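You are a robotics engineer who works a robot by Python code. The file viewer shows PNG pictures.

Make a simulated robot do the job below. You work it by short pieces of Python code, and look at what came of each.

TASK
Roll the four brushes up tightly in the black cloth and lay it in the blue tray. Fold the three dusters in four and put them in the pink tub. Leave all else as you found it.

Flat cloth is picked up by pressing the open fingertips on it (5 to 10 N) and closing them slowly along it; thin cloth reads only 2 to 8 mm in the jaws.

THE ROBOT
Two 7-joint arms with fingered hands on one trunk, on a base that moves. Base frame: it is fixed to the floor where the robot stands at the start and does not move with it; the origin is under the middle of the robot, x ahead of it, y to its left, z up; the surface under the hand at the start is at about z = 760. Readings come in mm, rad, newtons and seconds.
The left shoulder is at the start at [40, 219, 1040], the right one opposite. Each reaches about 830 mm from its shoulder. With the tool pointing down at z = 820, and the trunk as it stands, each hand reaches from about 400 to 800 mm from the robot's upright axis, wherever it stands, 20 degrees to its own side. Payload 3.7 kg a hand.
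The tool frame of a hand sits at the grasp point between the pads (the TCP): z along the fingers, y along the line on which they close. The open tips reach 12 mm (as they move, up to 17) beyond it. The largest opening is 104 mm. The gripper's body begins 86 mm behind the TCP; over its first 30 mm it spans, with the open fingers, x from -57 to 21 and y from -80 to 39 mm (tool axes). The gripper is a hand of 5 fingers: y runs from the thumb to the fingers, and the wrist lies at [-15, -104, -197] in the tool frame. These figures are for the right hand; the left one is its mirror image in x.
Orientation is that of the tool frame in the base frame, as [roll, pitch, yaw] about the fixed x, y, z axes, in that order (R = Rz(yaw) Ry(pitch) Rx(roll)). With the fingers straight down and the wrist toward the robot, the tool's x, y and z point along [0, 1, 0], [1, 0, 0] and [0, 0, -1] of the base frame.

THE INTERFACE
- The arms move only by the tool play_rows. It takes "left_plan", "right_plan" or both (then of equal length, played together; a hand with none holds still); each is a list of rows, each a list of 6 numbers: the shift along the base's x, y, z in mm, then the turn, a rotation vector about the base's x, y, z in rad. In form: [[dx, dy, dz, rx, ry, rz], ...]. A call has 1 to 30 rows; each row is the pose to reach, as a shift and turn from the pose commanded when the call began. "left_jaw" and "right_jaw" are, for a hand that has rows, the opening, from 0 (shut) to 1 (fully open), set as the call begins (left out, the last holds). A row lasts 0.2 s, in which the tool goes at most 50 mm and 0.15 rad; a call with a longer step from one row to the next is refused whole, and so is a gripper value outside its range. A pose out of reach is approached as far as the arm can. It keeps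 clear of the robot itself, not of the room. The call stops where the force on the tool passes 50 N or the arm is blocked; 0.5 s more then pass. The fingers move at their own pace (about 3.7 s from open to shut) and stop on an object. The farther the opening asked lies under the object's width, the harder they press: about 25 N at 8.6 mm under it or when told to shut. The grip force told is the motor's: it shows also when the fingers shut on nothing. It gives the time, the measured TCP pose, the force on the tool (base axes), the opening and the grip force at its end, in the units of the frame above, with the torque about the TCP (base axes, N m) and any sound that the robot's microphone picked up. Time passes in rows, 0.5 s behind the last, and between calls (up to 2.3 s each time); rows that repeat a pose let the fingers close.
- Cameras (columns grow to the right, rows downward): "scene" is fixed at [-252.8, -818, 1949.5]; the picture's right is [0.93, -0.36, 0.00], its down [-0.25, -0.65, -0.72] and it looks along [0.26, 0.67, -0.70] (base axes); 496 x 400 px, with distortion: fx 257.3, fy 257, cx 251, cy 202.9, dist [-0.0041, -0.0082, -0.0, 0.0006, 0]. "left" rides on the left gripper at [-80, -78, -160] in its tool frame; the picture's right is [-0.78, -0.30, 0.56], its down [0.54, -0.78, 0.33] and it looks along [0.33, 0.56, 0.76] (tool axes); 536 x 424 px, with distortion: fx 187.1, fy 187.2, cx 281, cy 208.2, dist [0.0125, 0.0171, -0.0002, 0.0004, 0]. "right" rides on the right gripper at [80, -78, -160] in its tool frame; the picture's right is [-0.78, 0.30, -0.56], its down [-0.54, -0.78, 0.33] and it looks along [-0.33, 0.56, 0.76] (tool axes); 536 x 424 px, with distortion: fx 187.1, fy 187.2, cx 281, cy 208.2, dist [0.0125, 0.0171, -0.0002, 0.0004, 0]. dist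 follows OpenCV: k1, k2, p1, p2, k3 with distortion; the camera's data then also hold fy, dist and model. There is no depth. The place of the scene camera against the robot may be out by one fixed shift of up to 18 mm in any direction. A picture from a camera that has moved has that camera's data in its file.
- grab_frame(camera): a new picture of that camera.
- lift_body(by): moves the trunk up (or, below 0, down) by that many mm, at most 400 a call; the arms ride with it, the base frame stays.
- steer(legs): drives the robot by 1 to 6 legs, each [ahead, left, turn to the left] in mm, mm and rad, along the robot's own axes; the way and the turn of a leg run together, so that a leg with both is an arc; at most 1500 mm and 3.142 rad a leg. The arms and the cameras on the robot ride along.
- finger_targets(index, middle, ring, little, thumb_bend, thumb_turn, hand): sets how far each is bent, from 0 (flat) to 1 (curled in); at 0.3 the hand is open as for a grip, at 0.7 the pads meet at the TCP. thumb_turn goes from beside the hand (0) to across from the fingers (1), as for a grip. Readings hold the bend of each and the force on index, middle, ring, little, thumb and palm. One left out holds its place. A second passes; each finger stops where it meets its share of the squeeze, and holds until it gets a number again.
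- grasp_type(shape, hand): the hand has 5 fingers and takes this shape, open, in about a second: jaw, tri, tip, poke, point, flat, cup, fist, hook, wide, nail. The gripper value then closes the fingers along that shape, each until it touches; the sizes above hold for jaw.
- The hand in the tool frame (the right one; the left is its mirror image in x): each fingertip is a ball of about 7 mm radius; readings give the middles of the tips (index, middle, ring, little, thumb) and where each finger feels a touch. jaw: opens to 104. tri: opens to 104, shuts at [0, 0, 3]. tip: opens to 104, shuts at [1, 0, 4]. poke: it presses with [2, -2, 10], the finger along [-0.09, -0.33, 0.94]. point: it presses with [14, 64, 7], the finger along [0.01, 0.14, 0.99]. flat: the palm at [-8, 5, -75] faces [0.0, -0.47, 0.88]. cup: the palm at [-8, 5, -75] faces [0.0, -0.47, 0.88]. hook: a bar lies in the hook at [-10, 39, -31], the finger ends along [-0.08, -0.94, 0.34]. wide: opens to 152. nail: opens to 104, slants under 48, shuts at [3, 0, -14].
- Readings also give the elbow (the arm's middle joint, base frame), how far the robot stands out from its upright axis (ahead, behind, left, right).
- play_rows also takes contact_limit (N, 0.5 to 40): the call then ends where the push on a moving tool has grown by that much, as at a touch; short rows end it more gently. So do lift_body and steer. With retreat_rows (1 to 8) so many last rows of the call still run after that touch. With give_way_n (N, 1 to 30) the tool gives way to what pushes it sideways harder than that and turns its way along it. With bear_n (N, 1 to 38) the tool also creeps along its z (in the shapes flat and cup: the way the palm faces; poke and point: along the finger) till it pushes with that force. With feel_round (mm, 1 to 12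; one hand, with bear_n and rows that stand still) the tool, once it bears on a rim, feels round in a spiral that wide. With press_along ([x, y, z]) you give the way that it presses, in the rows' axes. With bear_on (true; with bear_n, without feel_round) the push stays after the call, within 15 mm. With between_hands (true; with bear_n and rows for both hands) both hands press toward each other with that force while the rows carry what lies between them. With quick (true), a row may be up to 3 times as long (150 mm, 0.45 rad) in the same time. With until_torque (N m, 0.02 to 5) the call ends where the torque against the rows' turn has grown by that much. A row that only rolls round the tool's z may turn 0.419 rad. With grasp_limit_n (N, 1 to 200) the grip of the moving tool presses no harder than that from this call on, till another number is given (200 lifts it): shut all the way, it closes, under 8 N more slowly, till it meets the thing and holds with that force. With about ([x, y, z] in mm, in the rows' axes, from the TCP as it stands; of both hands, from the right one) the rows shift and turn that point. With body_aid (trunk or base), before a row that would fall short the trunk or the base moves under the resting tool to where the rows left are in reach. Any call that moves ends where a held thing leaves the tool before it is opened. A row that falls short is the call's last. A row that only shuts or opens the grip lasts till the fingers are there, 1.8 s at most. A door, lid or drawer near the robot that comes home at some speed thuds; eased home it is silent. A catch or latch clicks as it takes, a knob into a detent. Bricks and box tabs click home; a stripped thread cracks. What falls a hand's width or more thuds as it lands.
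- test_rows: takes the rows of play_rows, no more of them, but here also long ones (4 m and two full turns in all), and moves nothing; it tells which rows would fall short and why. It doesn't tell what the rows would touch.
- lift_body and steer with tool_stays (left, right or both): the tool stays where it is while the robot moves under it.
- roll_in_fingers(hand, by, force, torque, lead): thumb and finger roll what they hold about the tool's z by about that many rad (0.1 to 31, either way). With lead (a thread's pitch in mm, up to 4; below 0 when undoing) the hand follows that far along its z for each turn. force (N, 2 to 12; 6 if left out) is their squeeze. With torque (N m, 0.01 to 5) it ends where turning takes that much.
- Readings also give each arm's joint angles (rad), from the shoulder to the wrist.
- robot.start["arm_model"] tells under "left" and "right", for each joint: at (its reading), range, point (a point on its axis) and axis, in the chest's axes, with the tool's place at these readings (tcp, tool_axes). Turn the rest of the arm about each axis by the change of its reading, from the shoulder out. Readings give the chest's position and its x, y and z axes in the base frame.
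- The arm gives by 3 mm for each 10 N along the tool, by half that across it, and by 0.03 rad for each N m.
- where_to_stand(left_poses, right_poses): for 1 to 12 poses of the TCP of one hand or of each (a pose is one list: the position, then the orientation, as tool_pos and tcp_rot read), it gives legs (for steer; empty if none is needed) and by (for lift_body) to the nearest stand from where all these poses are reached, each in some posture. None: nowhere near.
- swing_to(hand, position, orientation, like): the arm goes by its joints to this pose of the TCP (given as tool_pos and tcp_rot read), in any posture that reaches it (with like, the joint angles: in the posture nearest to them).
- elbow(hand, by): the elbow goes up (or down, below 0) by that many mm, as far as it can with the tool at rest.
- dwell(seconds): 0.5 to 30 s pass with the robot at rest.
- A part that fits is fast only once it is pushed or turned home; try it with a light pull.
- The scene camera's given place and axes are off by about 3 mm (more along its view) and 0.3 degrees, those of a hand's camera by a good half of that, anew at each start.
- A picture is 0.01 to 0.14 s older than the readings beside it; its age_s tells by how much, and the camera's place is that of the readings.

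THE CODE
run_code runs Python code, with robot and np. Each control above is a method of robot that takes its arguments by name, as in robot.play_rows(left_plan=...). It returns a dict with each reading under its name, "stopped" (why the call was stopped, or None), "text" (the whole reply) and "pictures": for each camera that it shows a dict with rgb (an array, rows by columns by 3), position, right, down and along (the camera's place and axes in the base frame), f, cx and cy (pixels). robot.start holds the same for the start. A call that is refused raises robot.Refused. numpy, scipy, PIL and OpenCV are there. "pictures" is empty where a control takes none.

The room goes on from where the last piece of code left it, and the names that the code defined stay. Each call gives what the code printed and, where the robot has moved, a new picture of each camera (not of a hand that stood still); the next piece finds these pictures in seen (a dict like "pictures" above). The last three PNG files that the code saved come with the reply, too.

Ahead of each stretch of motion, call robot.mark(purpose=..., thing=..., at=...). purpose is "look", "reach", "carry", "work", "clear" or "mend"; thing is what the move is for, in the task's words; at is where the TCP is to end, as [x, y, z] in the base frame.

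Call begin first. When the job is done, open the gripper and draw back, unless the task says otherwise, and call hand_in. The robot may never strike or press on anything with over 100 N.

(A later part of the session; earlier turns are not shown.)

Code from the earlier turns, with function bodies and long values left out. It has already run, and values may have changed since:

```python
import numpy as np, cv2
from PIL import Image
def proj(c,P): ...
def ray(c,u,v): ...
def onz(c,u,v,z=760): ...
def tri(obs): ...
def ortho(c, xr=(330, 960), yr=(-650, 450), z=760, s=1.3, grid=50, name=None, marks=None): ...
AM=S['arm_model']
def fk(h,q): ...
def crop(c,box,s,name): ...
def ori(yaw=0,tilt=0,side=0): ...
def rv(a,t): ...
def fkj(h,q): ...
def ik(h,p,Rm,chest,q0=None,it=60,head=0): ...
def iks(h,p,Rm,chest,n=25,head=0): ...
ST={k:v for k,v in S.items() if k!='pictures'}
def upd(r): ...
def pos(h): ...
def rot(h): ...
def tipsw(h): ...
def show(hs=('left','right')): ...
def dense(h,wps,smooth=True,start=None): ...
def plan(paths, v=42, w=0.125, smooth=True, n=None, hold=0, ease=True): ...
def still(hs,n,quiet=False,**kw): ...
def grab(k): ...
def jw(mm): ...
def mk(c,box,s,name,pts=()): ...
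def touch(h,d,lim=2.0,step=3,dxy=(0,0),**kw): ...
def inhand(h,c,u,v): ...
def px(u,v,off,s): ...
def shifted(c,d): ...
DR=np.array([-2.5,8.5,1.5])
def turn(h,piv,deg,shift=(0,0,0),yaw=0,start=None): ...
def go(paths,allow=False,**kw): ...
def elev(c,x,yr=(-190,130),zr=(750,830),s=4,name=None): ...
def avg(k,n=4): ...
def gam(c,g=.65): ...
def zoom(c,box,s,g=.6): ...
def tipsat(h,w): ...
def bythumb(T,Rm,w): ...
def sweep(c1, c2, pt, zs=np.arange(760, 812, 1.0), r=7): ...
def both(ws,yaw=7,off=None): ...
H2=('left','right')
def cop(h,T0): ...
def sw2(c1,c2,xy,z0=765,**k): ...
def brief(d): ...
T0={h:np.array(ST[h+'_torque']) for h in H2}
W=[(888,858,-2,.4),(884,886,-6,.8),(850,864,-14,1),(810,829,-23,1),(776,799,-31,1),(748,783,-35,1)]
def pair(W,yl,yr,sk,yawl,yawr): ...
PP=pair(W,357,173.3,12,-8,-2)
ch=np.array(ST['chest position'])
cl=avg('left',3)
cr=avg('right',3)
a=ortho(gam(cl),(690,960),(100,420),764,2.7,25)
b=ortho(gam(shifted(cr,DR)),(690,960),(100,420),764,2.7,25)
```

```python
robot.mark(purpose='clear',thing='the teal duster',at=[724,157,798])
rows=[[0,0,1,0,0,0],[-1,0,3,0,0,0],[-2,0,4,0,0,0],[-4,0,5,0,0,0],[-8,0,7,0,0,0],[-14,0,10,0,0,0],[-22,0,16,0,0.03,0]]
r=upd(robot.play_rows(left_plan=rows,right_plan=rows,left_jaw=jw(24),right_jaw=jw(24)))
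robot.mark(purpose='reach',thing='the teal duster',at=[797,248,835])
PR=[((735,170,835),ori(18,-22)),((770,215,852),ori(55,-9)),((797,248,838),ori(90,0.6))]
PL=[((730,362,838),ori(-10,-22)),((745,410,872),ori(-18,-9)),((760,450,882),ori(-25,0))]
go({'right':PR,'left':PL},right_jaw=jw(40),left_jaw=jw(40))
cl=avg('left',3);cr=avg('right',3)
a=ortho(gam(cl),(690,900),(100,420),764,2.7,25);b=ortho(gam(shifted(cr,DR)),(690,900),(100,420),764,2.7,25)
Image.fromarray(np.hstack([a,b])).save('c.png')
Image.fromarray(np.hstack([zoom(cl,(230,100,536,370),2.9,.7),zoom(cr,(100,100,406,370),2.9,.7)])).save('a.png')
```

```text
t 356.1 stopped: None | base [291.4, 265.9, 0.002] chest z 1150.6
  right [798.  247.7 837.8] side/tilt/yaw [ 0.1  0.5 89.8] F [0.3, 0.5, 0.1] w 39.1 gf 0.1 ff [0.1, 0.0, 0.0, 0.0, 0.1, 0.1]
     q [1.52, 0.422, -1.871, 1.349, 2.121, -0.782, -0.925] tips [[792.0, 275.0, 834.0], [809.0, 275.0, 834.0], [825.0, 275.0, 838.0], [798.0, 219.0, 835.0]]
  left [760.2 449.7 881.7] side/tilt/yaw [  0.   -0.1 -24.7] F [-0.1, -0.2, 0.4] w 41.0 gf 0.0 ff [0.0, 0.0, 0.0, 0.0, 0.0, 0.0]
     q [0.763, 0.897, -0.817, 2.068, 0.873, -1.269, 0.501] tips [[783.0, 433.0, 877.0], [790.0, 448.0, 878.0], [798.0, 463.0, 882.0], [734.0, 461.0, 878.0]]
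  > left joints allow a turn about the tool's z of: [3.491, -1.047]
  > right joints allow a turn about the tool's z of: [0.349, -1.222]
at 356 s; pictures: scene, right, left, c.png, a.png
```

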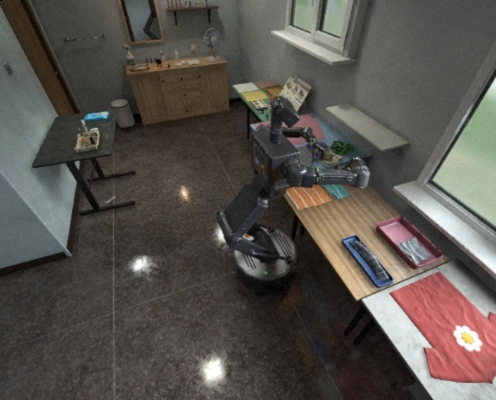

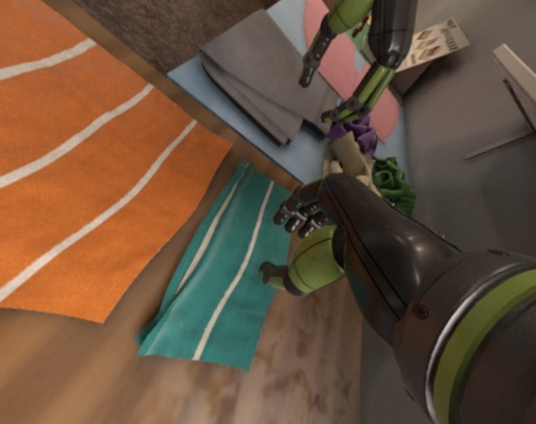

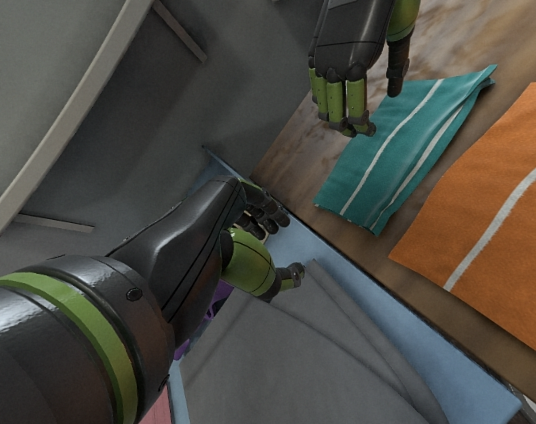

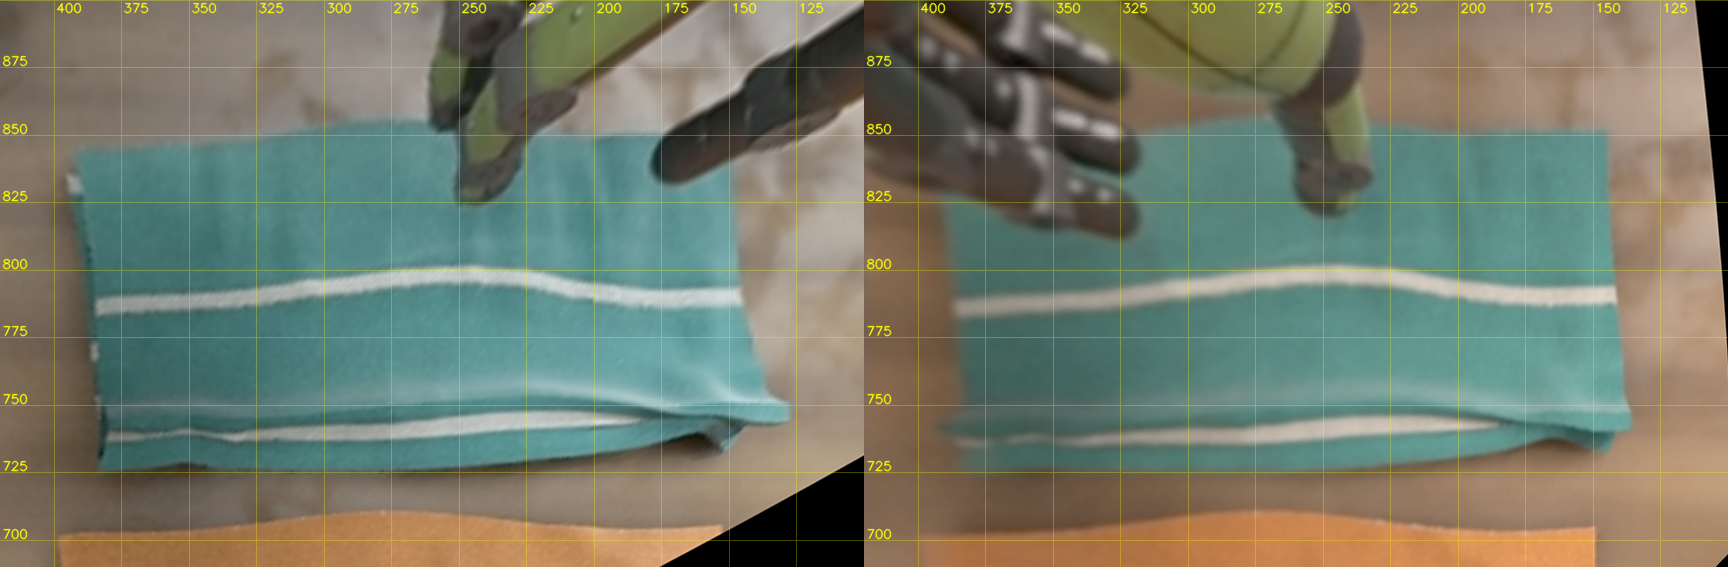

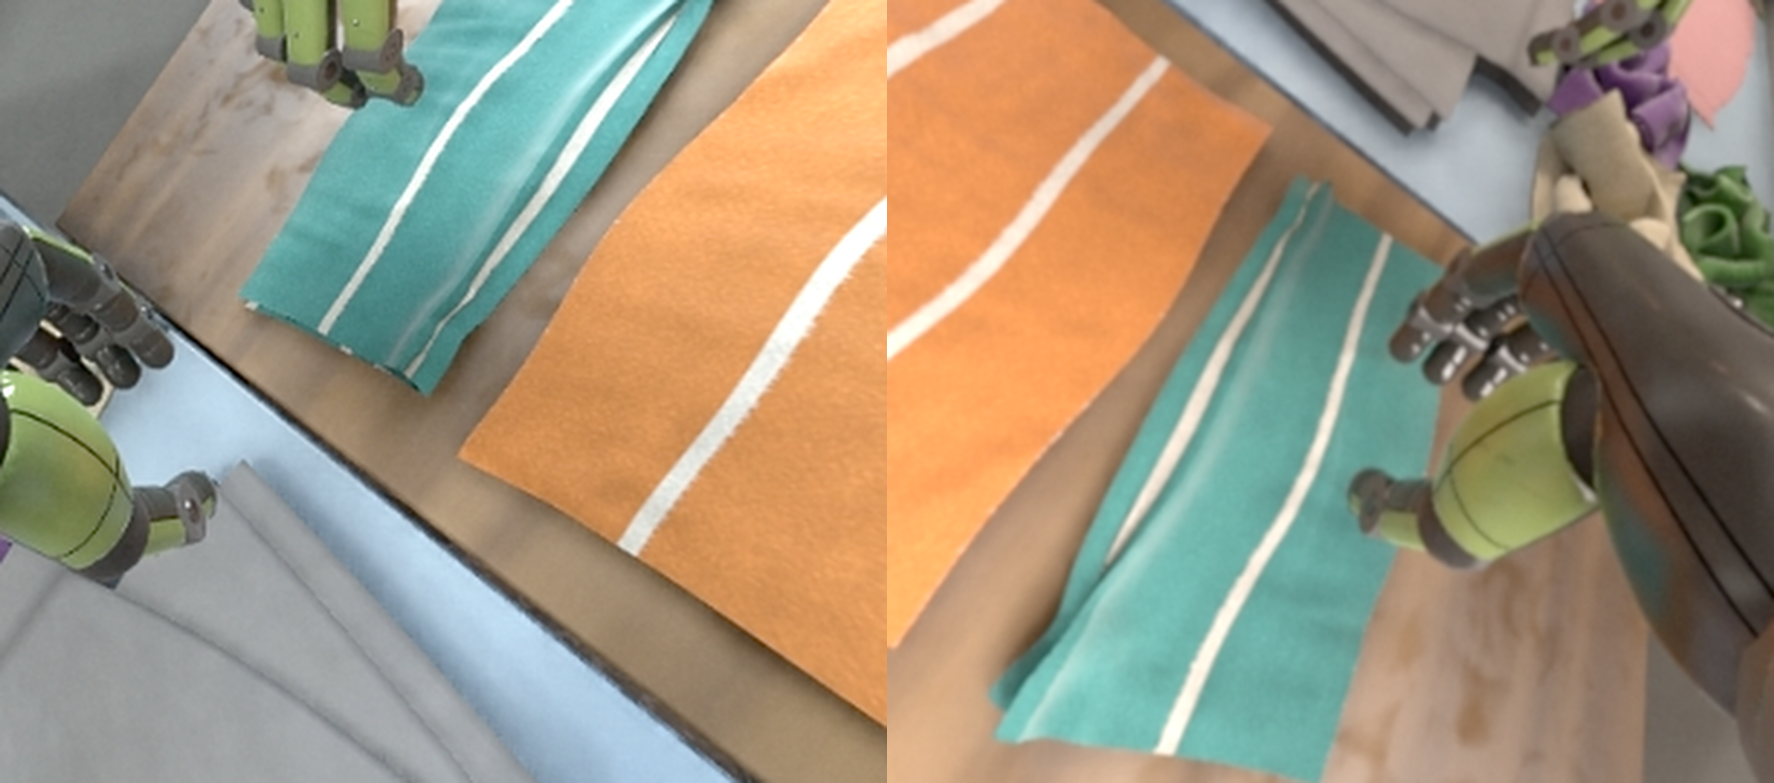

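```python
ch=np.array(ST['chest position']);b0=np.array(ST['robot x, y, heading']);print(ch,b0)
G=[(-140,930,-8),(-190,890,-12),(-228,853,-16),(-264,816,-19),(-300,790,-20)]
for bx,by,dz in [(305,-100,0),(305,-140,0),(315,-140,0),(315,-170,0),(325,-140,0),(305,-140,-50),(305,-170,-50)]:
    c=ch+[bx-b0[0],by-b0[1],dz];q=ST['right_joint angles'];out=[]
    for y,z,t in G:
        e=ik('right',(880,y,z),ori(90,t),c,q);q=e[1];out.append((round(float(e[0]),1),round(e[3],2),round(float(q[3]),2)))
    print(bx,by,dz,out,q.round(2))
print(np.array(AM['right']['range']).round(2).tolist())
```

```text
[ 293.9  264.3 1150.6] [291.4 265.9   0. ]
305 -100 0 [(0.0, 0.67, 1.02), (0.0, 0.63, 0.99), (0.0, 0.59, 0.88), (0.0, 0.52, 0.68), (0.0, 0.36, 0.39)] [ 1.04  0.35 -0.58  0.39  1.66 -1.56 -1.8 ]
305 -140 0 [(0.0, 0.65, 0.98), (0.0, 0.68, 0.98), (0.0, 0.64, 0.9), (0.0, 0.58, 0.75), (0.0, 0.52, 0.55)] [ 0.98  0.34 -0.62  0.55  1.69 -1.49 -1.69]
315 -140 0 [(0.0, 0.68, 1.05), (0.0, 0.69, 1.06), (0.0, 0.66, 0.98), (0.0, 0.6, 0.84), (0.0, 0.54, 0.68)] [ 0.93  0.38 -0.64  0.68  1.72 -1.47 -1.63]
315 -170 0 [(0.0, 0.61, 1.01), (0.0, 0.71, 1.04), (0.0, 0.69, 0.99), (0.0, 0.64, 0.87), (0.0, 0.59, 0.73)] [ 0.92  0.35 -0.65  0.73  1.71 -1.42 -1.58]
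325 -140 0 [(0.0, 0.71, 1.12), (0.0, 0.71, 1.13), (0.0, 0.67, 1.06), (0.0, 0.62, 0.93), (0.0, 0.56, 0.78)] [ 0.89  0.42 -0.65  0.78  1.74 -1.45 -1.59]
305 -140 -50 [(0.0, 0.65, 0.99), (0.0, 0.64, 1.03), (0.0, 0.62, 0.99), (0.0, 0.57, 0.88), (0.0, 0.52, 0.76)] [ 1.    0.42 -0.68  0.76  1.78 -1.49 -1.52]
305 -170 -50 [(0.0, 0.58, 0.94), (0.0, 0.67, 1.01), (0.0, 0.65, 0.99), (0.0, 0.61, 0.91), (0.0, 0.56, 0.8)] [ 0.99  0.39 -0.69  0.8   1.76 -1.44 -1.47]
[[-1.15, 2.97], [-0.4, 2.57], [-2.57, 2.57], [0.03, 2.51], [-2.86, 2.86], [-2.01, 2.01], [-3.0, 3.0]]
at 356 s; pictures: none, as the robot has not moved
```

```python
TR=np.array([789,257,775.]);RR=ori(90,0.6)
robot.mark(purpose='reach',thing='the teal duster',at=TR.tolist())
go({'right':[(TR+[1,-1,28],RR),(TR,RR)]},v=22)
T0['right']=np.array(ST['right_torque'])
still(('right',),5,bear_n=8)
print(cop('right',T0['right']))
cl=avg('left',3);cr=avg('right',3)
a=ortho(gam(shifted(cl,-DR)),(690,900),(100,420),762,2.7,25,marks=tipsw('right'));b=ortho(gam(cr),(690,900),(100,420),762,2.7,25,marks=tipsw('right'))
Image.fromarray(np.hstack([a,b])).save('c.png')
```

```text
t 357.6 stopped: None | base [291.4, 265.9, 0.002] chest z 1149.8
  right [788.6 256.7 775.1] side/tilt/yaw [-0.2  0.8 89.8] F [0.3, 0.6, 0.3] w 39.1 gf 0.0 ff [0.0, 0.0, 0.1, 0.0, 0.1, 0.0]
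     q [1.408, 0.374, -1.904, 1.29, 2.084, -0.689, -0.967] tips [[783.0, 284.0, 771.0], [800.0, 284.0, 771.0], [816.0, 284.0, 775.0], [789.0, 228.0, 773.0]]
  > right joints allow a turn about the tool's z of: [0.349, -1.047]
t 359.1 stopped: None | base [291.4, 265.8, 0.002] chest z 1150.0
  right [789.4 257.5 769.9] side/tilt/yaw [-0.3  0.6 90. ] F [-1.4, -1.1, 8.2] w 39.0 gf 0.1 ff [0.1, 0.1, 0.1, 0.0, 0.0, 0.0]
     q [1.388, 0.367, -1.89, 1.267, 2.082, -0.693, -0.986] tips [[783.0, 283.0, 766.0], [801.0, 283.0, 766.0], [817.0, 284.0, 770.0], [789.0, 228.0, 767.0]]
  > right joints allow a turn about the tool's z of: [0.349, -1.047]
17.1
at 359 s; pictures: scene, right, c.png
```

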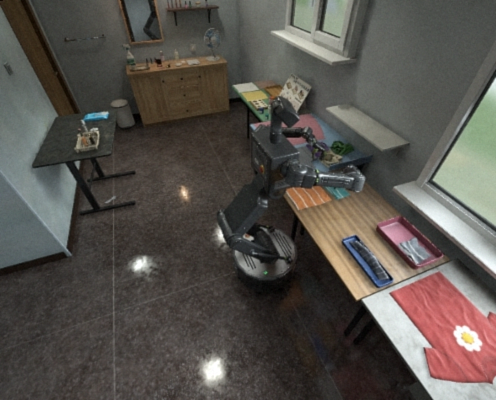

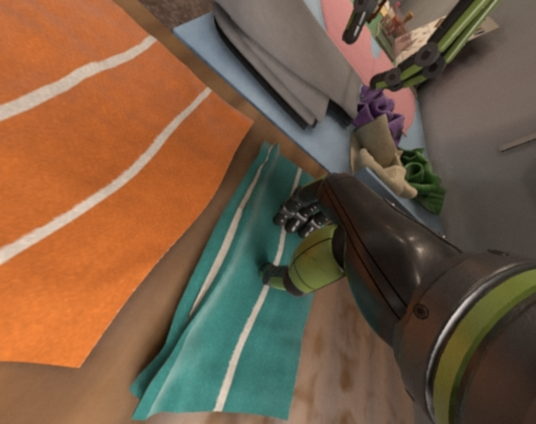

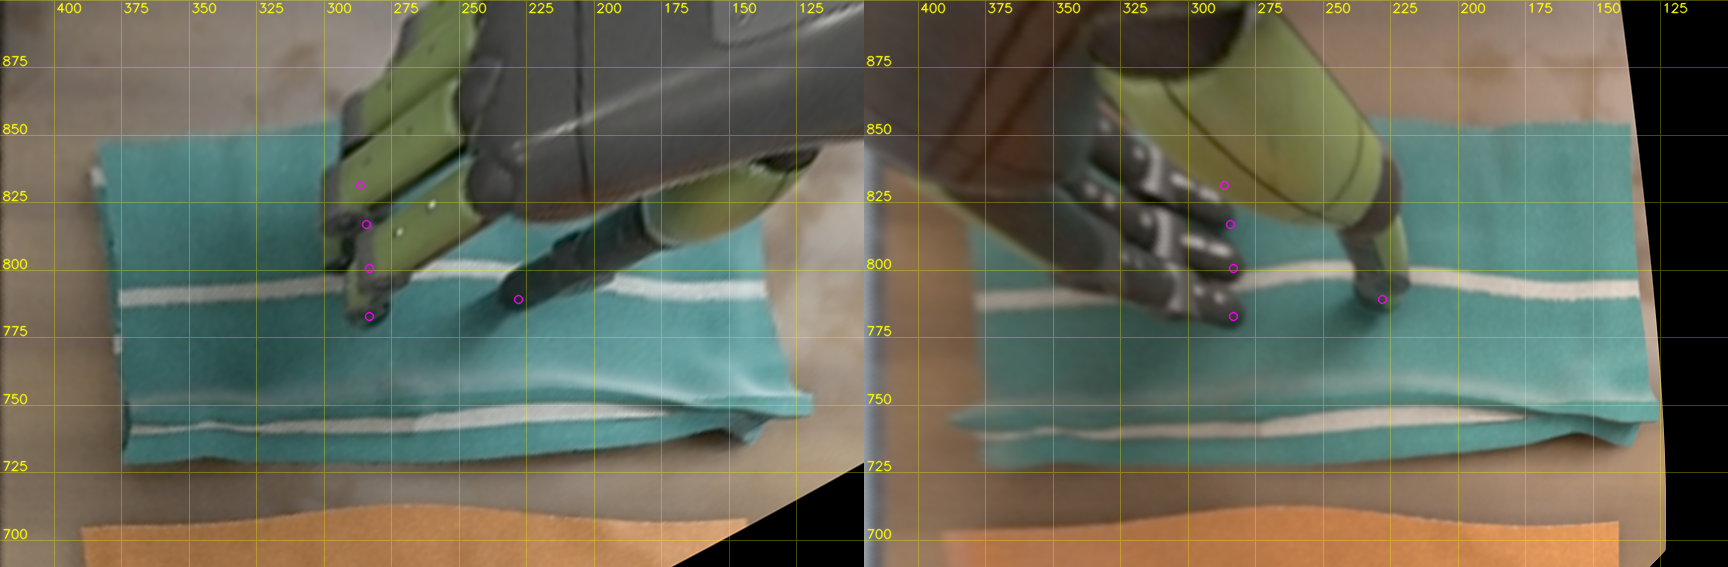

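```python
r=upd(robot.play_rows(right_plan=[[0,0,0,.006,0,0]]*11,bear_n=8,right_jaw=0,grasp_limit_n=7));show(('right',))
print(ST['right_fingertips'])
cl=avg('left',3);cr=avg('right',3)
a=ortho(gam(shifted(cl,-DR)),(690,900),(100,420),762,2.7,25,marks=tipsw('right'));b=ortho(gam(cr),(690,900),(100,420),762,2.7,25,marks=tipsw('right'))
Image.fromarray(np.hstack([a,b])).save('c.png')
```

```text
t 361.6 stopped: None | base [291.4, 265.8, 0.002] chest z 1149.9
  right [789.7 257.8 770.3] side/tilt/yaw [-0.5  0.2 90. ] F [0.7, 1.0, 7.0] w 0.0 gf 6.4 ff [0.0, 0.0, 0.0, 0.0, 0.0, 0.0]
     q [1.384, 0.372, -1.883, 1.271, 2.079, -0.691, -0.99] tips [[783.0, 261.0, 767.0], [801.0, 260.0, 766.0], [817.0, 258.0, 770.0], [790.0, 247.0, 767.0]]
  > right joints allow a turn about the tool's z of: [0.349, -1.047]
[[6.6, 3.4, 3.4], [-10.9, 2.7, 3.9], [-27.4, 0.4, 0.3], [-41.6, 1.6, -11.8], [-0.4, -10.5, 3.7]]
at 362 s; pictures: scene, right, c.png
```

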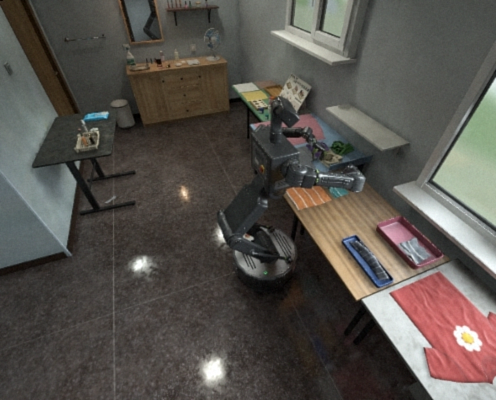

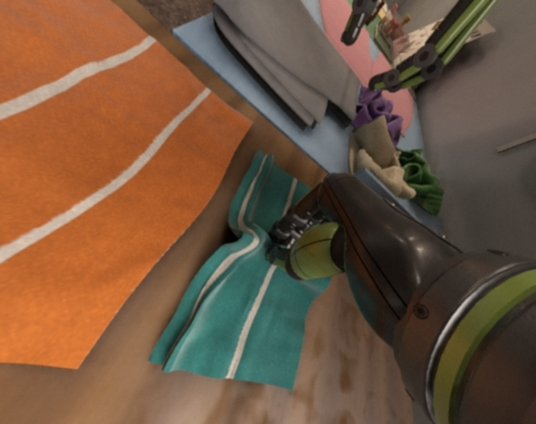

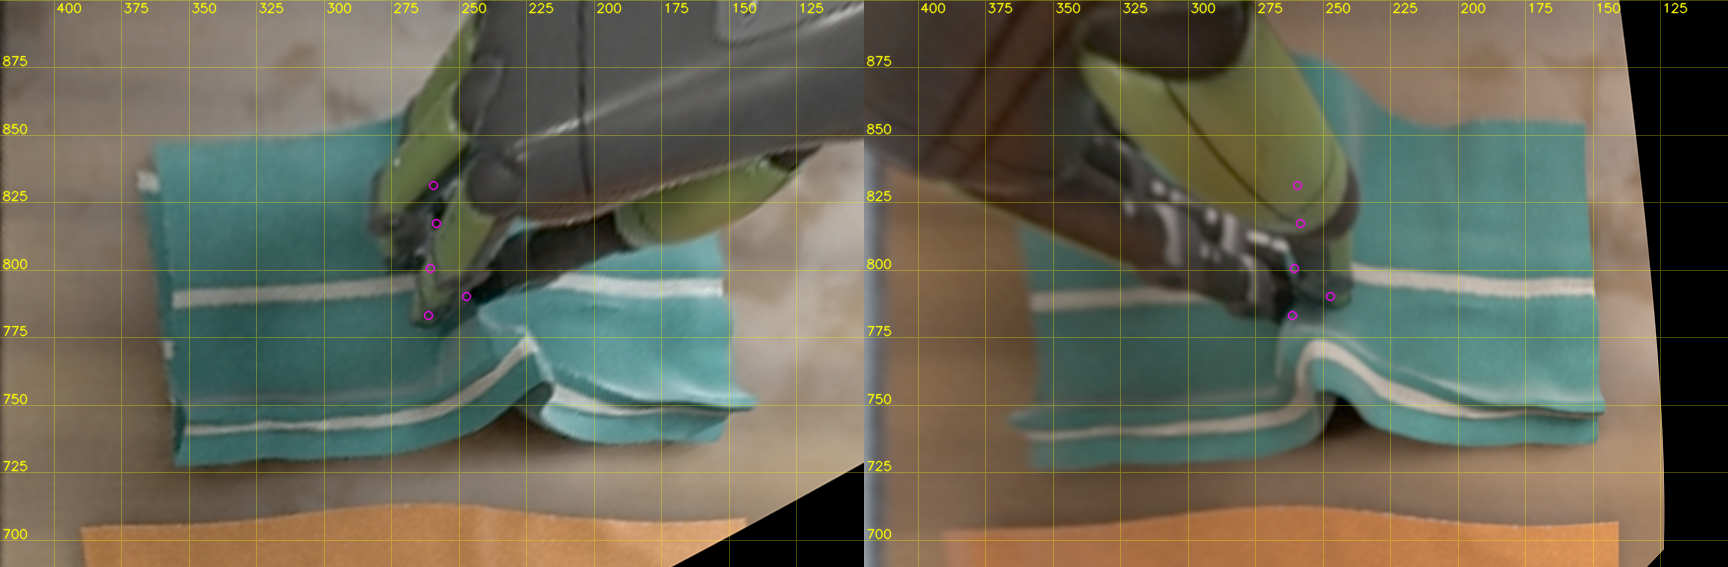

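```python
robot.mark(purpose='work',thing='the teal duster',at=[850,257,930])
go({'right':[((790,257,822),ori(90,0))]},v=11)
print(ST['right_fingertips'])
cl=avg('left',3);cr=avg('right',3)
Image.fromarray(np.hstack([zoom(cl,(280,50,536,280),3.4,.7),zoom(cr,(130,130,386,360),3.4,.7)])).save('a.png')
```

```text
t 363.5 stopped: None | base [291.4, 265.9, 0.002] chest z 1151.6
  right [789.5 256.1 817.4] side/tilt/yaw [ 0.2  0.3 90. ] F [0.1, 0.3, -0.3] w 0.0 gf 6.7 ff [0.1, 0.0, 0.1, 0.1, 0.0, 0.0]
     q [1.477, 0.408, -1.874, 1.351, 2.089, -0.744, -0.916] tips [[783.0, 259.0, 814.0], [800.0, 259.0, 813.0], [817.0, 256.0, 817.0], [791.0, 245.0, 815.0]]
  > right joints allow a turn about the tool's z of: [0.349, -1.222]
[[6.6, 3.4, 3.4], [-10.9, 2.7, 3.9], [-27.4, 0.4, 0.3], [-41.6, 1.6, -11.8], [-1.1, -11.4, 2.5]]
at 364 s; pictures: scene, right, a.png
```

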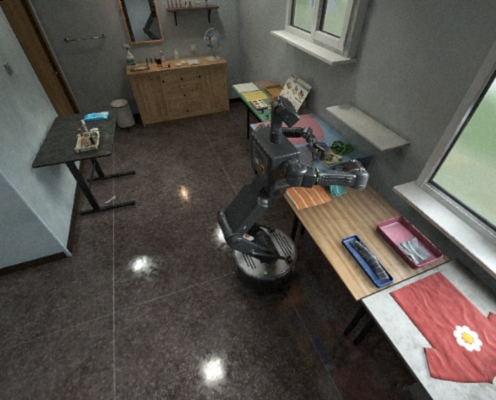

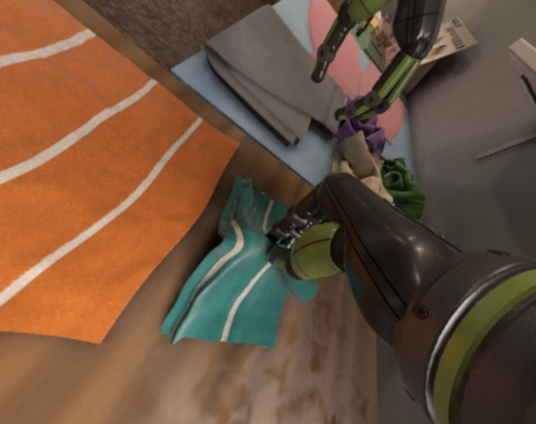

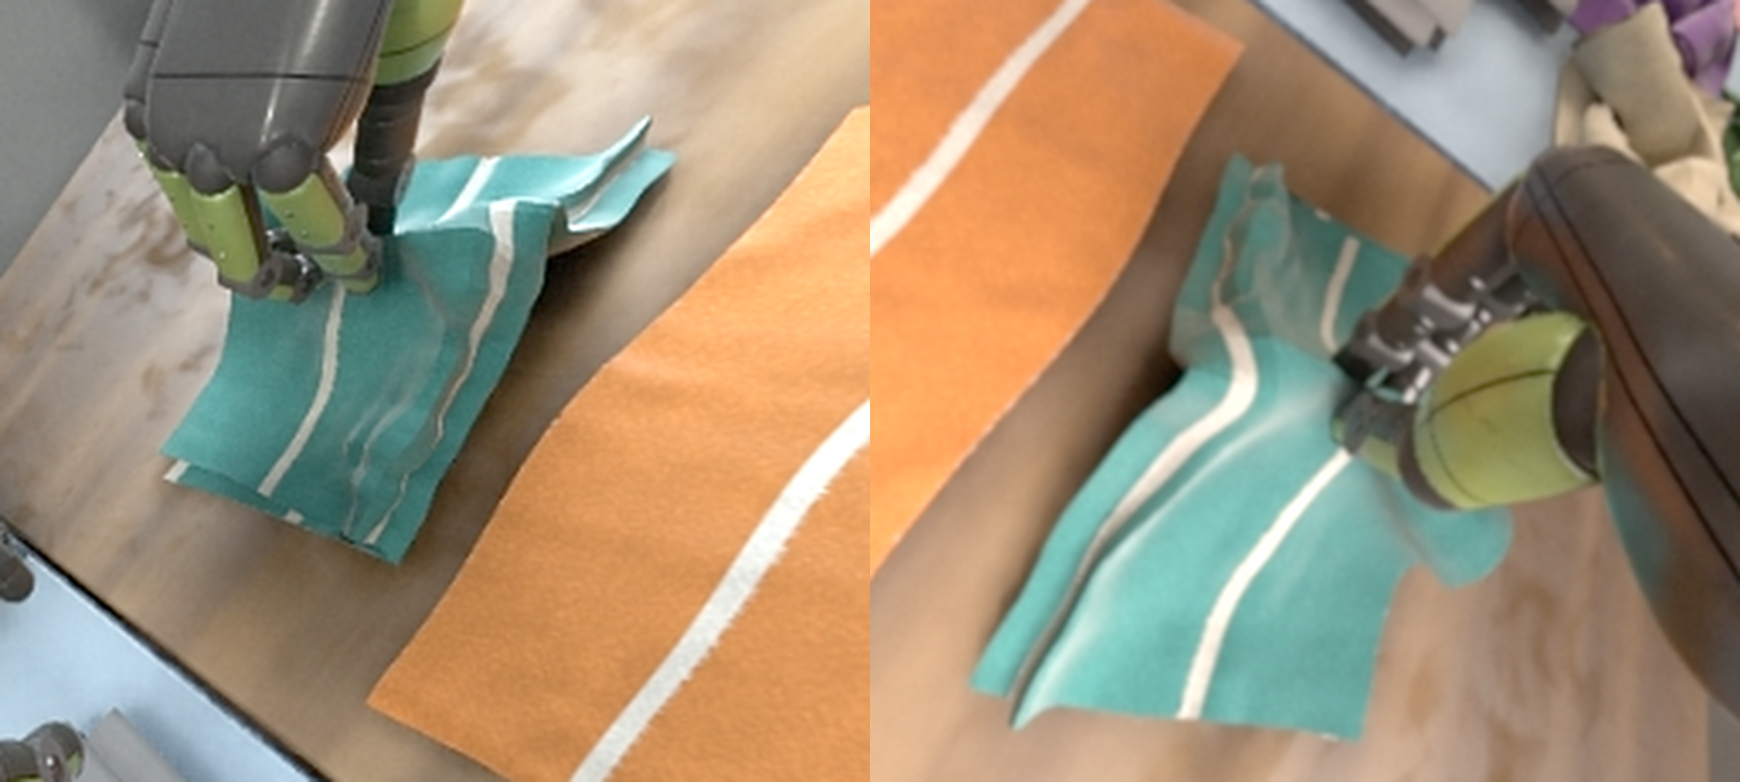

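```python
go({'right':[((792,256,880),ori(90,-1)),((815,254,922),ori(90,-4)),((856,252,932),ori(90,-8))]},v=16)
print(ST['right_fingertips'])
cl=avg('left',3);cr=avg('right',3)
Image.fromarray(np.hstack([zoom(cl,(240,0,496,230),3.4,.7),zoom(cr,(130,130,386,360),3.4,.7)])).save('a.png')
```

```text
t 366.4 stopped: None | base [291.4, 265.9, 0.002] chest z 1150.2
  right [856.  251.9 932.5] side/tilt/yaw [ 0.1 -8.1 90.1] F [-0.1, 0.4, 0.1] w 0.0 gf 7.2 ff [0.0, 0.0, 0.1, 0.0, 0.1, 0.1]
     q [1.557, 0.382, -1.674, 1.087, 2.297, -1.012, -1.103] tips [[849.0, 256.0, 930.0], [867.0, 255.0, 929.0], [883.0, 252.0, 932.0], [857.0, 241.0, 928.0]]
  > right joints allow a turn about the tool's z of: [0.698, -0.698]
[[6.6, 3.4, 3.4], [-10.9, 2.7, 3.9], [-27.4, 0.4, 0.3], [-41.6, 1.6, -11.8], [-1.1, -11.4, 2.5]]
at 367 s; pictures: scene, right, a.png
```

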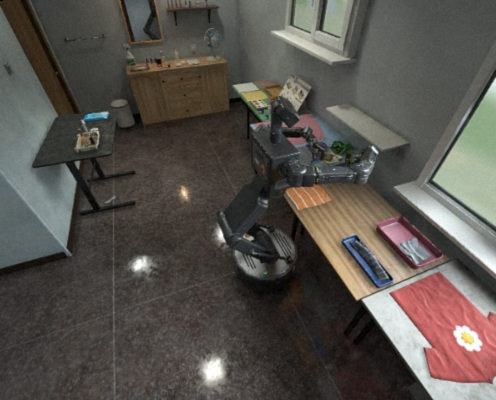

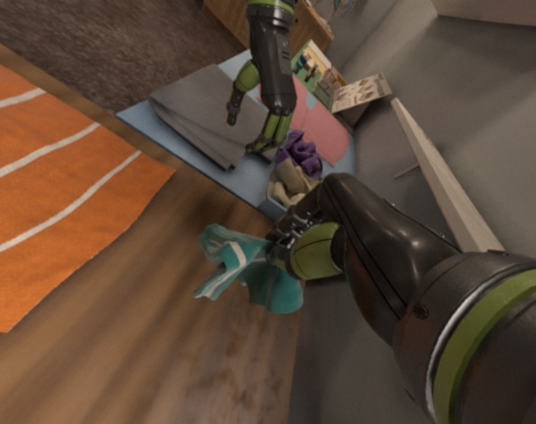

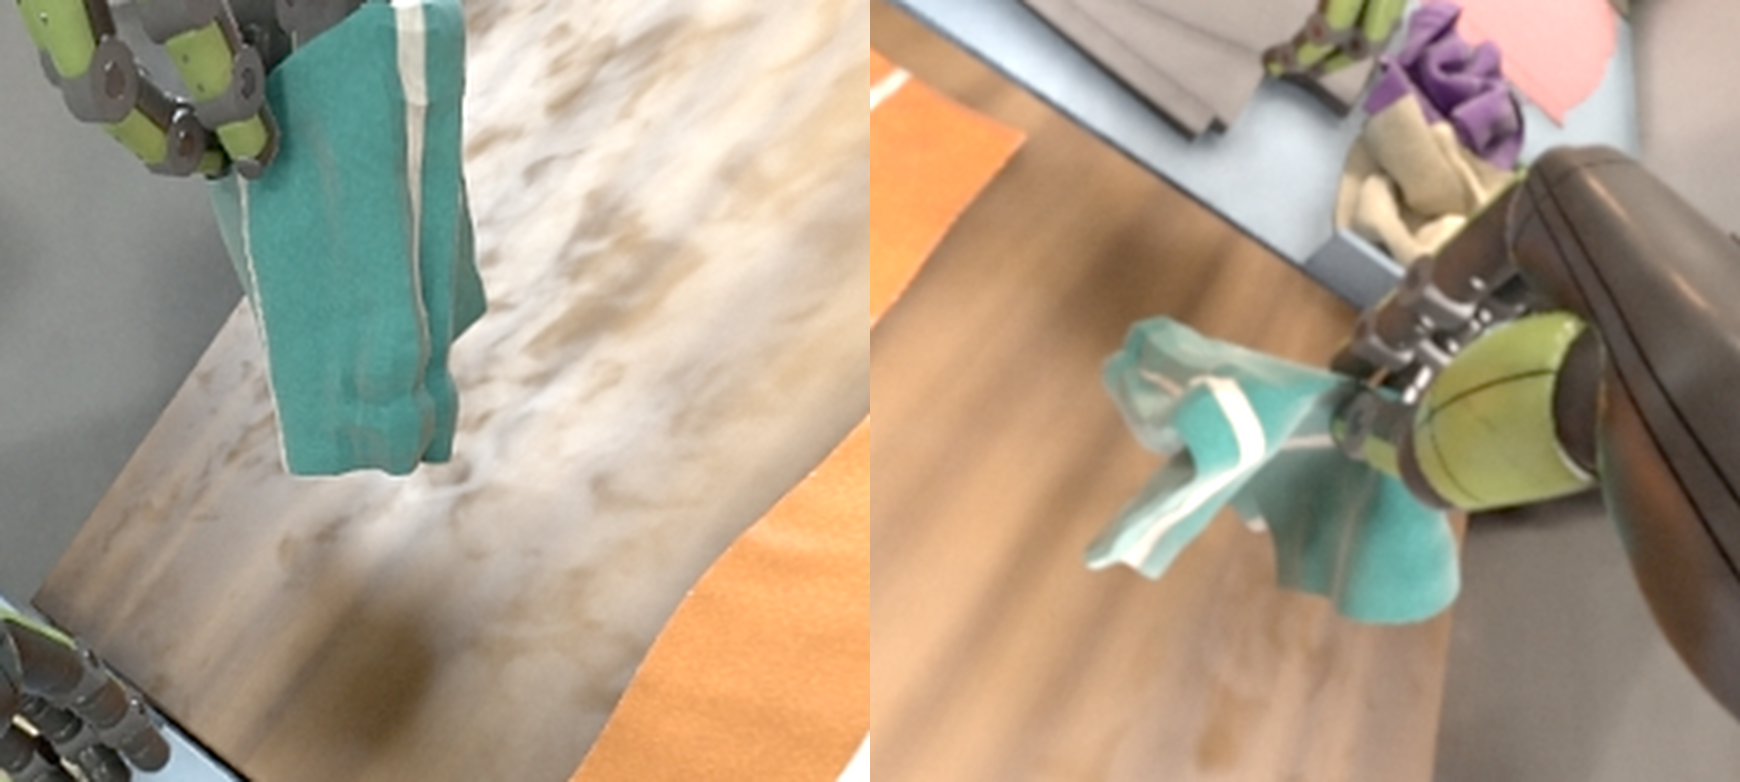

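```python
robot.mark(purpose='carry',thing='the teal duster',at=[880,-300,790])
r=upd(robot.steer(legs=[[22,-388,0]]));show()
cl=avg('left',3);cr=avg('right',3)
a=ortho(gam(shifted(cl,-DR)),(740,1020),(-500,-60),810,2,25);b=ortho(gam(cr),(740,1020),(-500,-60),810,2,25)
Image.fromarray(np.hstack([a,b])).save('c.png')
```

```text
t 369.8 stopped: None | base [314.7, -136.4, -0.001] chest z 1150.1
  left [783.9  48.2 881.4] side/tilt/yaw [  0.   -0.  -24.9] F [-0.5, 0.1, 0.2] w 41.0 gf 0.1 ff [0.0, 0.0, 0.0, 0.0, 0.1, 0.0]
     q [0.763, 0.899, -0.817, 2.07, 0.873, -1.269, 0.501] tips [[807.0, 31.0, 877.0], [814.0, 47.0, 878.0], [821.0, 61.0, 882.0], [758.0, 60.0, 878.0]]
  right [ 878.9 -150.2  932.1] side/tilt/yaw [ 0.  -8.1 89.8] F [0.2, 0.4, -0.1] w 0.0 gf 7.2 ff [0.1, 0.1, 0.0, 0.0, 0.0, 0.0]
     q [1.555, 0.382, -1.674, 1.087, 2.297, -1.011, -1.103] tips [[872.0, -146.0, 929.0], [890.0, -147.0, 929.0], [906.0, -150.0, 932.0], [880.0, -161.0, 928.0]]
at 370 s; pictures: scene, right, left, c.png
```

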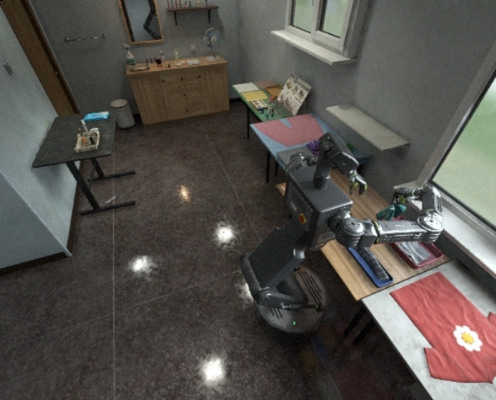

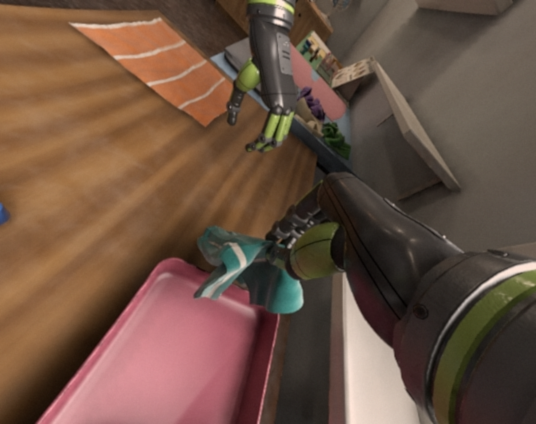

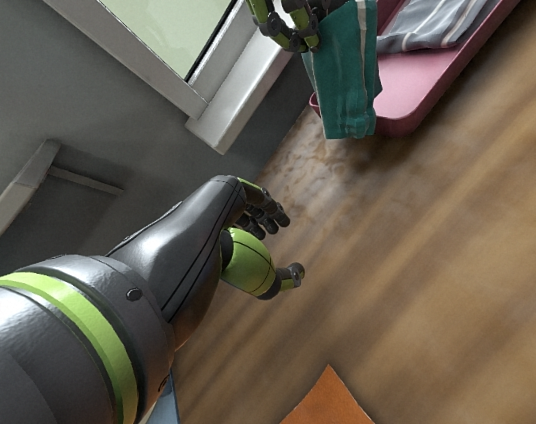

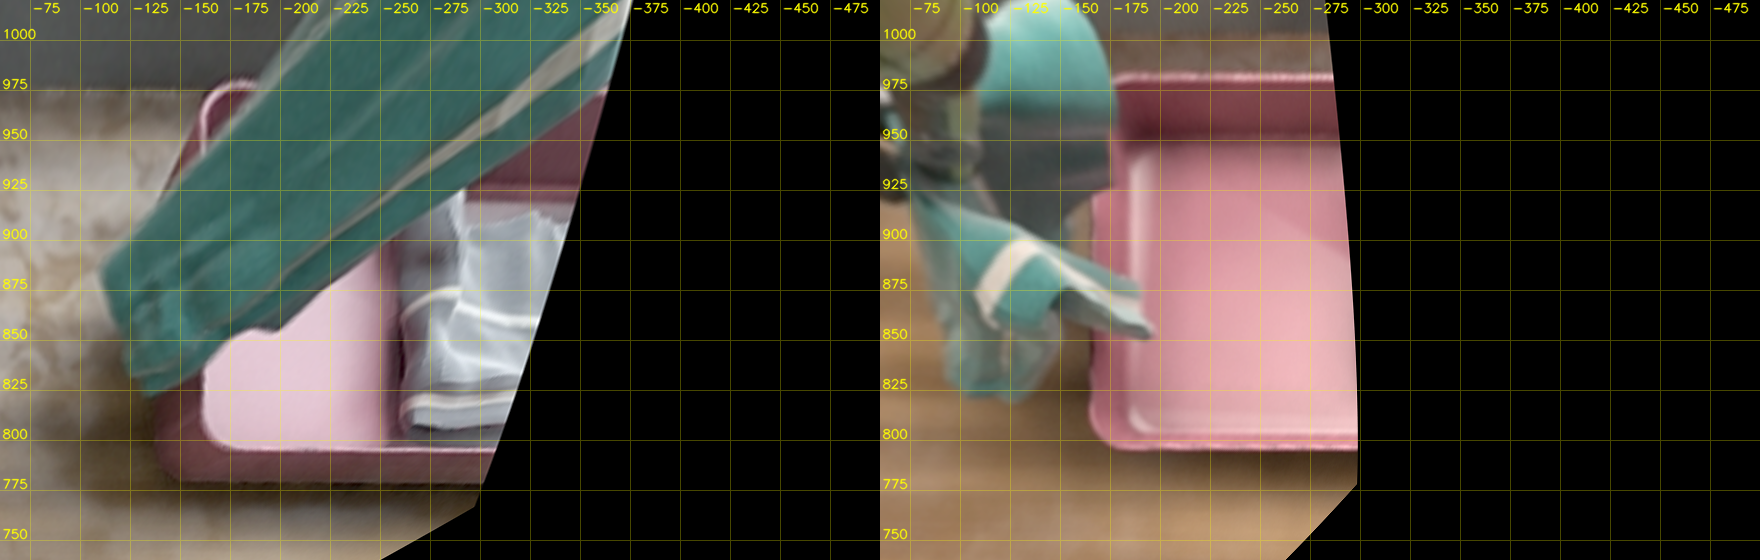

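```python
cls=shifted(cl,-DR)
Image.fromarray(np.hstack([zoom(cl,(280,0,420,150),6,.7),zoom(cr,(180,190,320,340),6,.7)])).save('a.png')
print(tri([(cls,382,91),(cr,195,296)]))
print(tri([(cls,373,135),(cr,200,243)]))
print(tri([(cls,358,0),(cr,236,255)]))
for uv in [(302,300),(290,313),(250,302),(303,285)]:
    print(uv,[onz(cr,*uv,z).round(0).tolist() for z in (830,870,910)])
```

```text
(array([ 851.68, -198.12,  810.92]), [1.0486656224873123, 1.0486656224873927])
(array([ 823.83, -135.03,  807.68]), [2.0576248321441444, 2.0576248321440267])
(array([ 844.99, -180.42,  929.27]), [0.22215117965023437, 0.22215117965056333])
(302, 300) [[1006.0, -150.0, 830.0], [973.0, -166.0, 870.0], [940.0, -182.0, 910.0]]
(290, 313) [[987.0, -176.0, 830.0], [957.0, -188.0, 870.0], [927.0, -199.0, 910.0]]
(250, 302) [[918.0, -184.0, 830.0], [899.0, -195.0, 870.0], [880.0, -205.0, 910.0]]
(303, 285) [[1004.0, -127.0, 830.0], [971.0, -147.0, 870.0], [939.0, -166.0, 910.0]]
at 370 s; pictures: a.png
```

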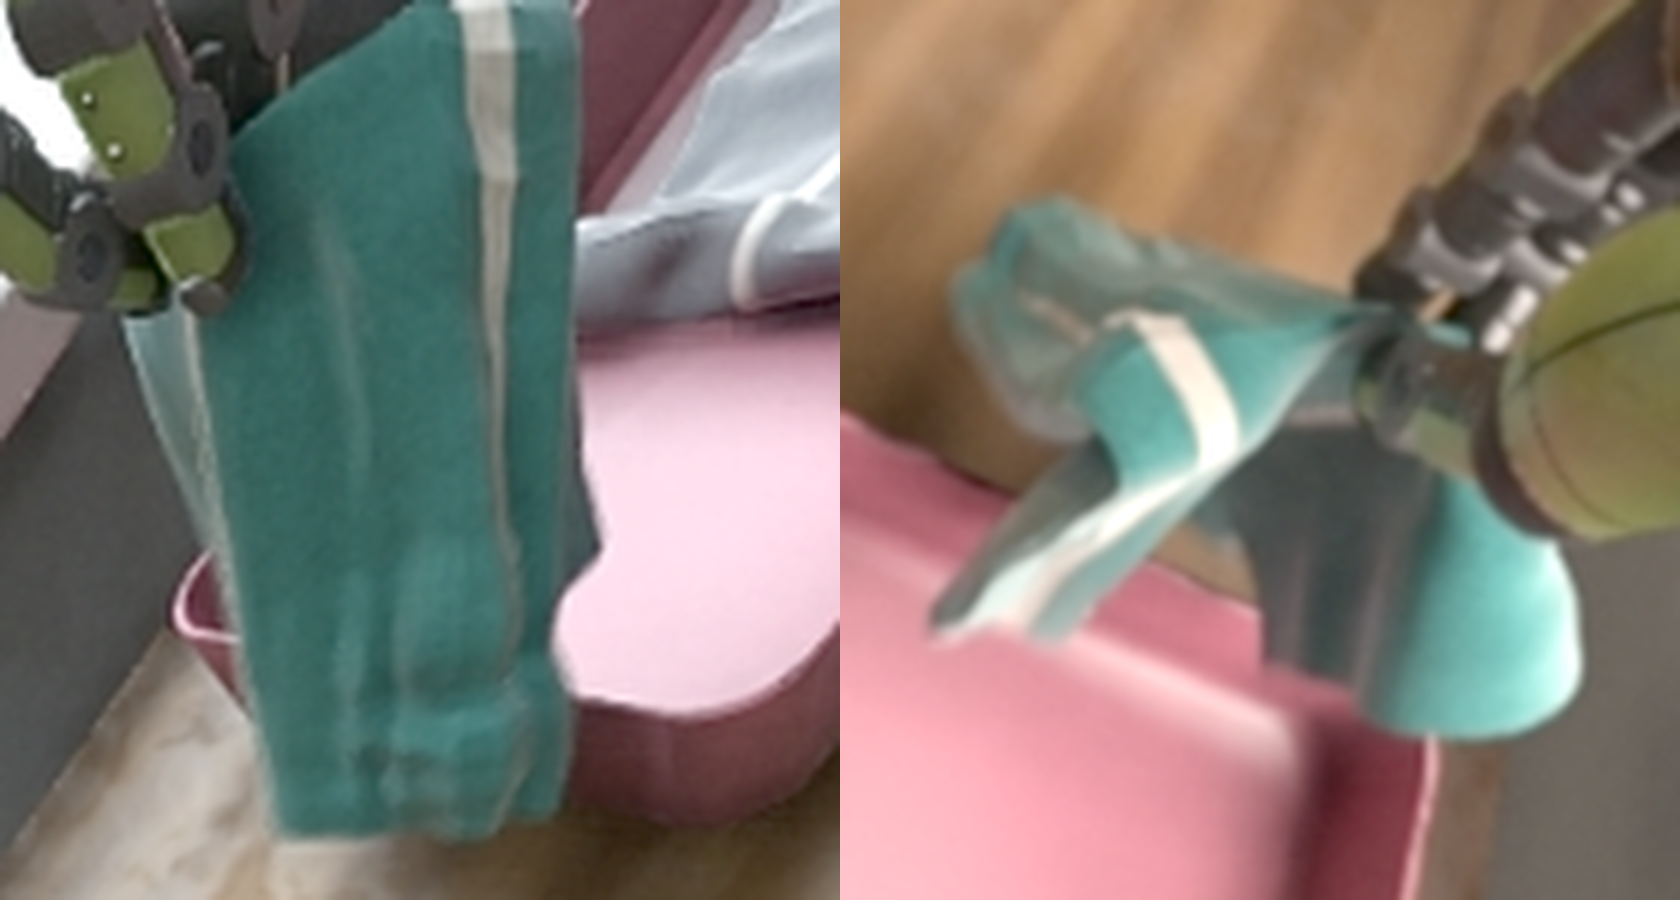

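```python
G=[(882,-114,926,-8),(886,-112,899,-9),(886,-150,889,-11),(886,-190,873,-13),(886,-228,847,-16),(886,-264,816,-19),(886,-299,789,-20)]
PR=[((x,y,z),ori(90,t)) for x,y,z,t in G]
go({'right':PR},v=13,test=True)
```

```text
24 rows every row is in reach
right fingertips at the last pose, as now bent (base frame): [[879.0, -294.0, 786.0], [896.0, -294.0, 786.0], [912.0, -299.0, 789.0], [927.0, -301.0, 801.0], [886.0, -308.0, 782.0]]
at 372 s; pictures: scene
```

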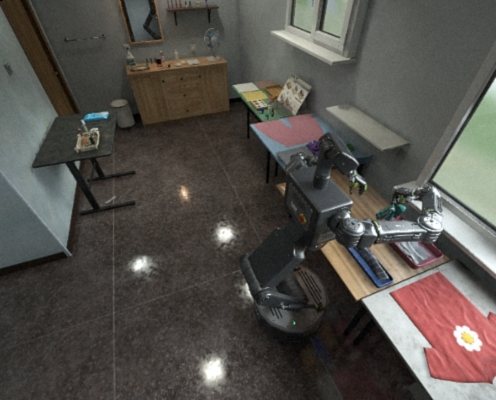

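```python
go({'right':PR},v=13)
cl=avg('left',3);cr=avg('right',3)
Image.fromarray(np.hstack([zoom(cl,(280,0,480,190),4.2,.7),zoom(cr,(150,130,350,320),4.2,.7)])).save('a.png')
ortho(gam(cr),(760,1010),(-420,-120),767,3,25,'c.png')
```

```text
t 378.3 stopped: None | base [314.7, -136.4, -0.001] chest z 1150.2
  right [ 885.3 -298.5  789.1] side/tilt/yaw [ -0.1 -20.1  90. ] F [0.2, 0.4, -0.2] w 0.0 gf 6.6 ff [0.0, 0.1, 0.0, 0.0, 0.0, 0.0]
     q [1.159, 0.482, -1.431, 0.623, 2.45, -1.276, -1.778] tips [[879.0, -294.0, 787.0], [896.0, -295.0, 786.0], [913.0, -298.0, 789.0], [886.0, -308.0, 783.0]]
  > right joints allow a turn about the tool's z of: [1.047, -0.175]
at 378 s; pictures: scene, right, a.png, c.png
```

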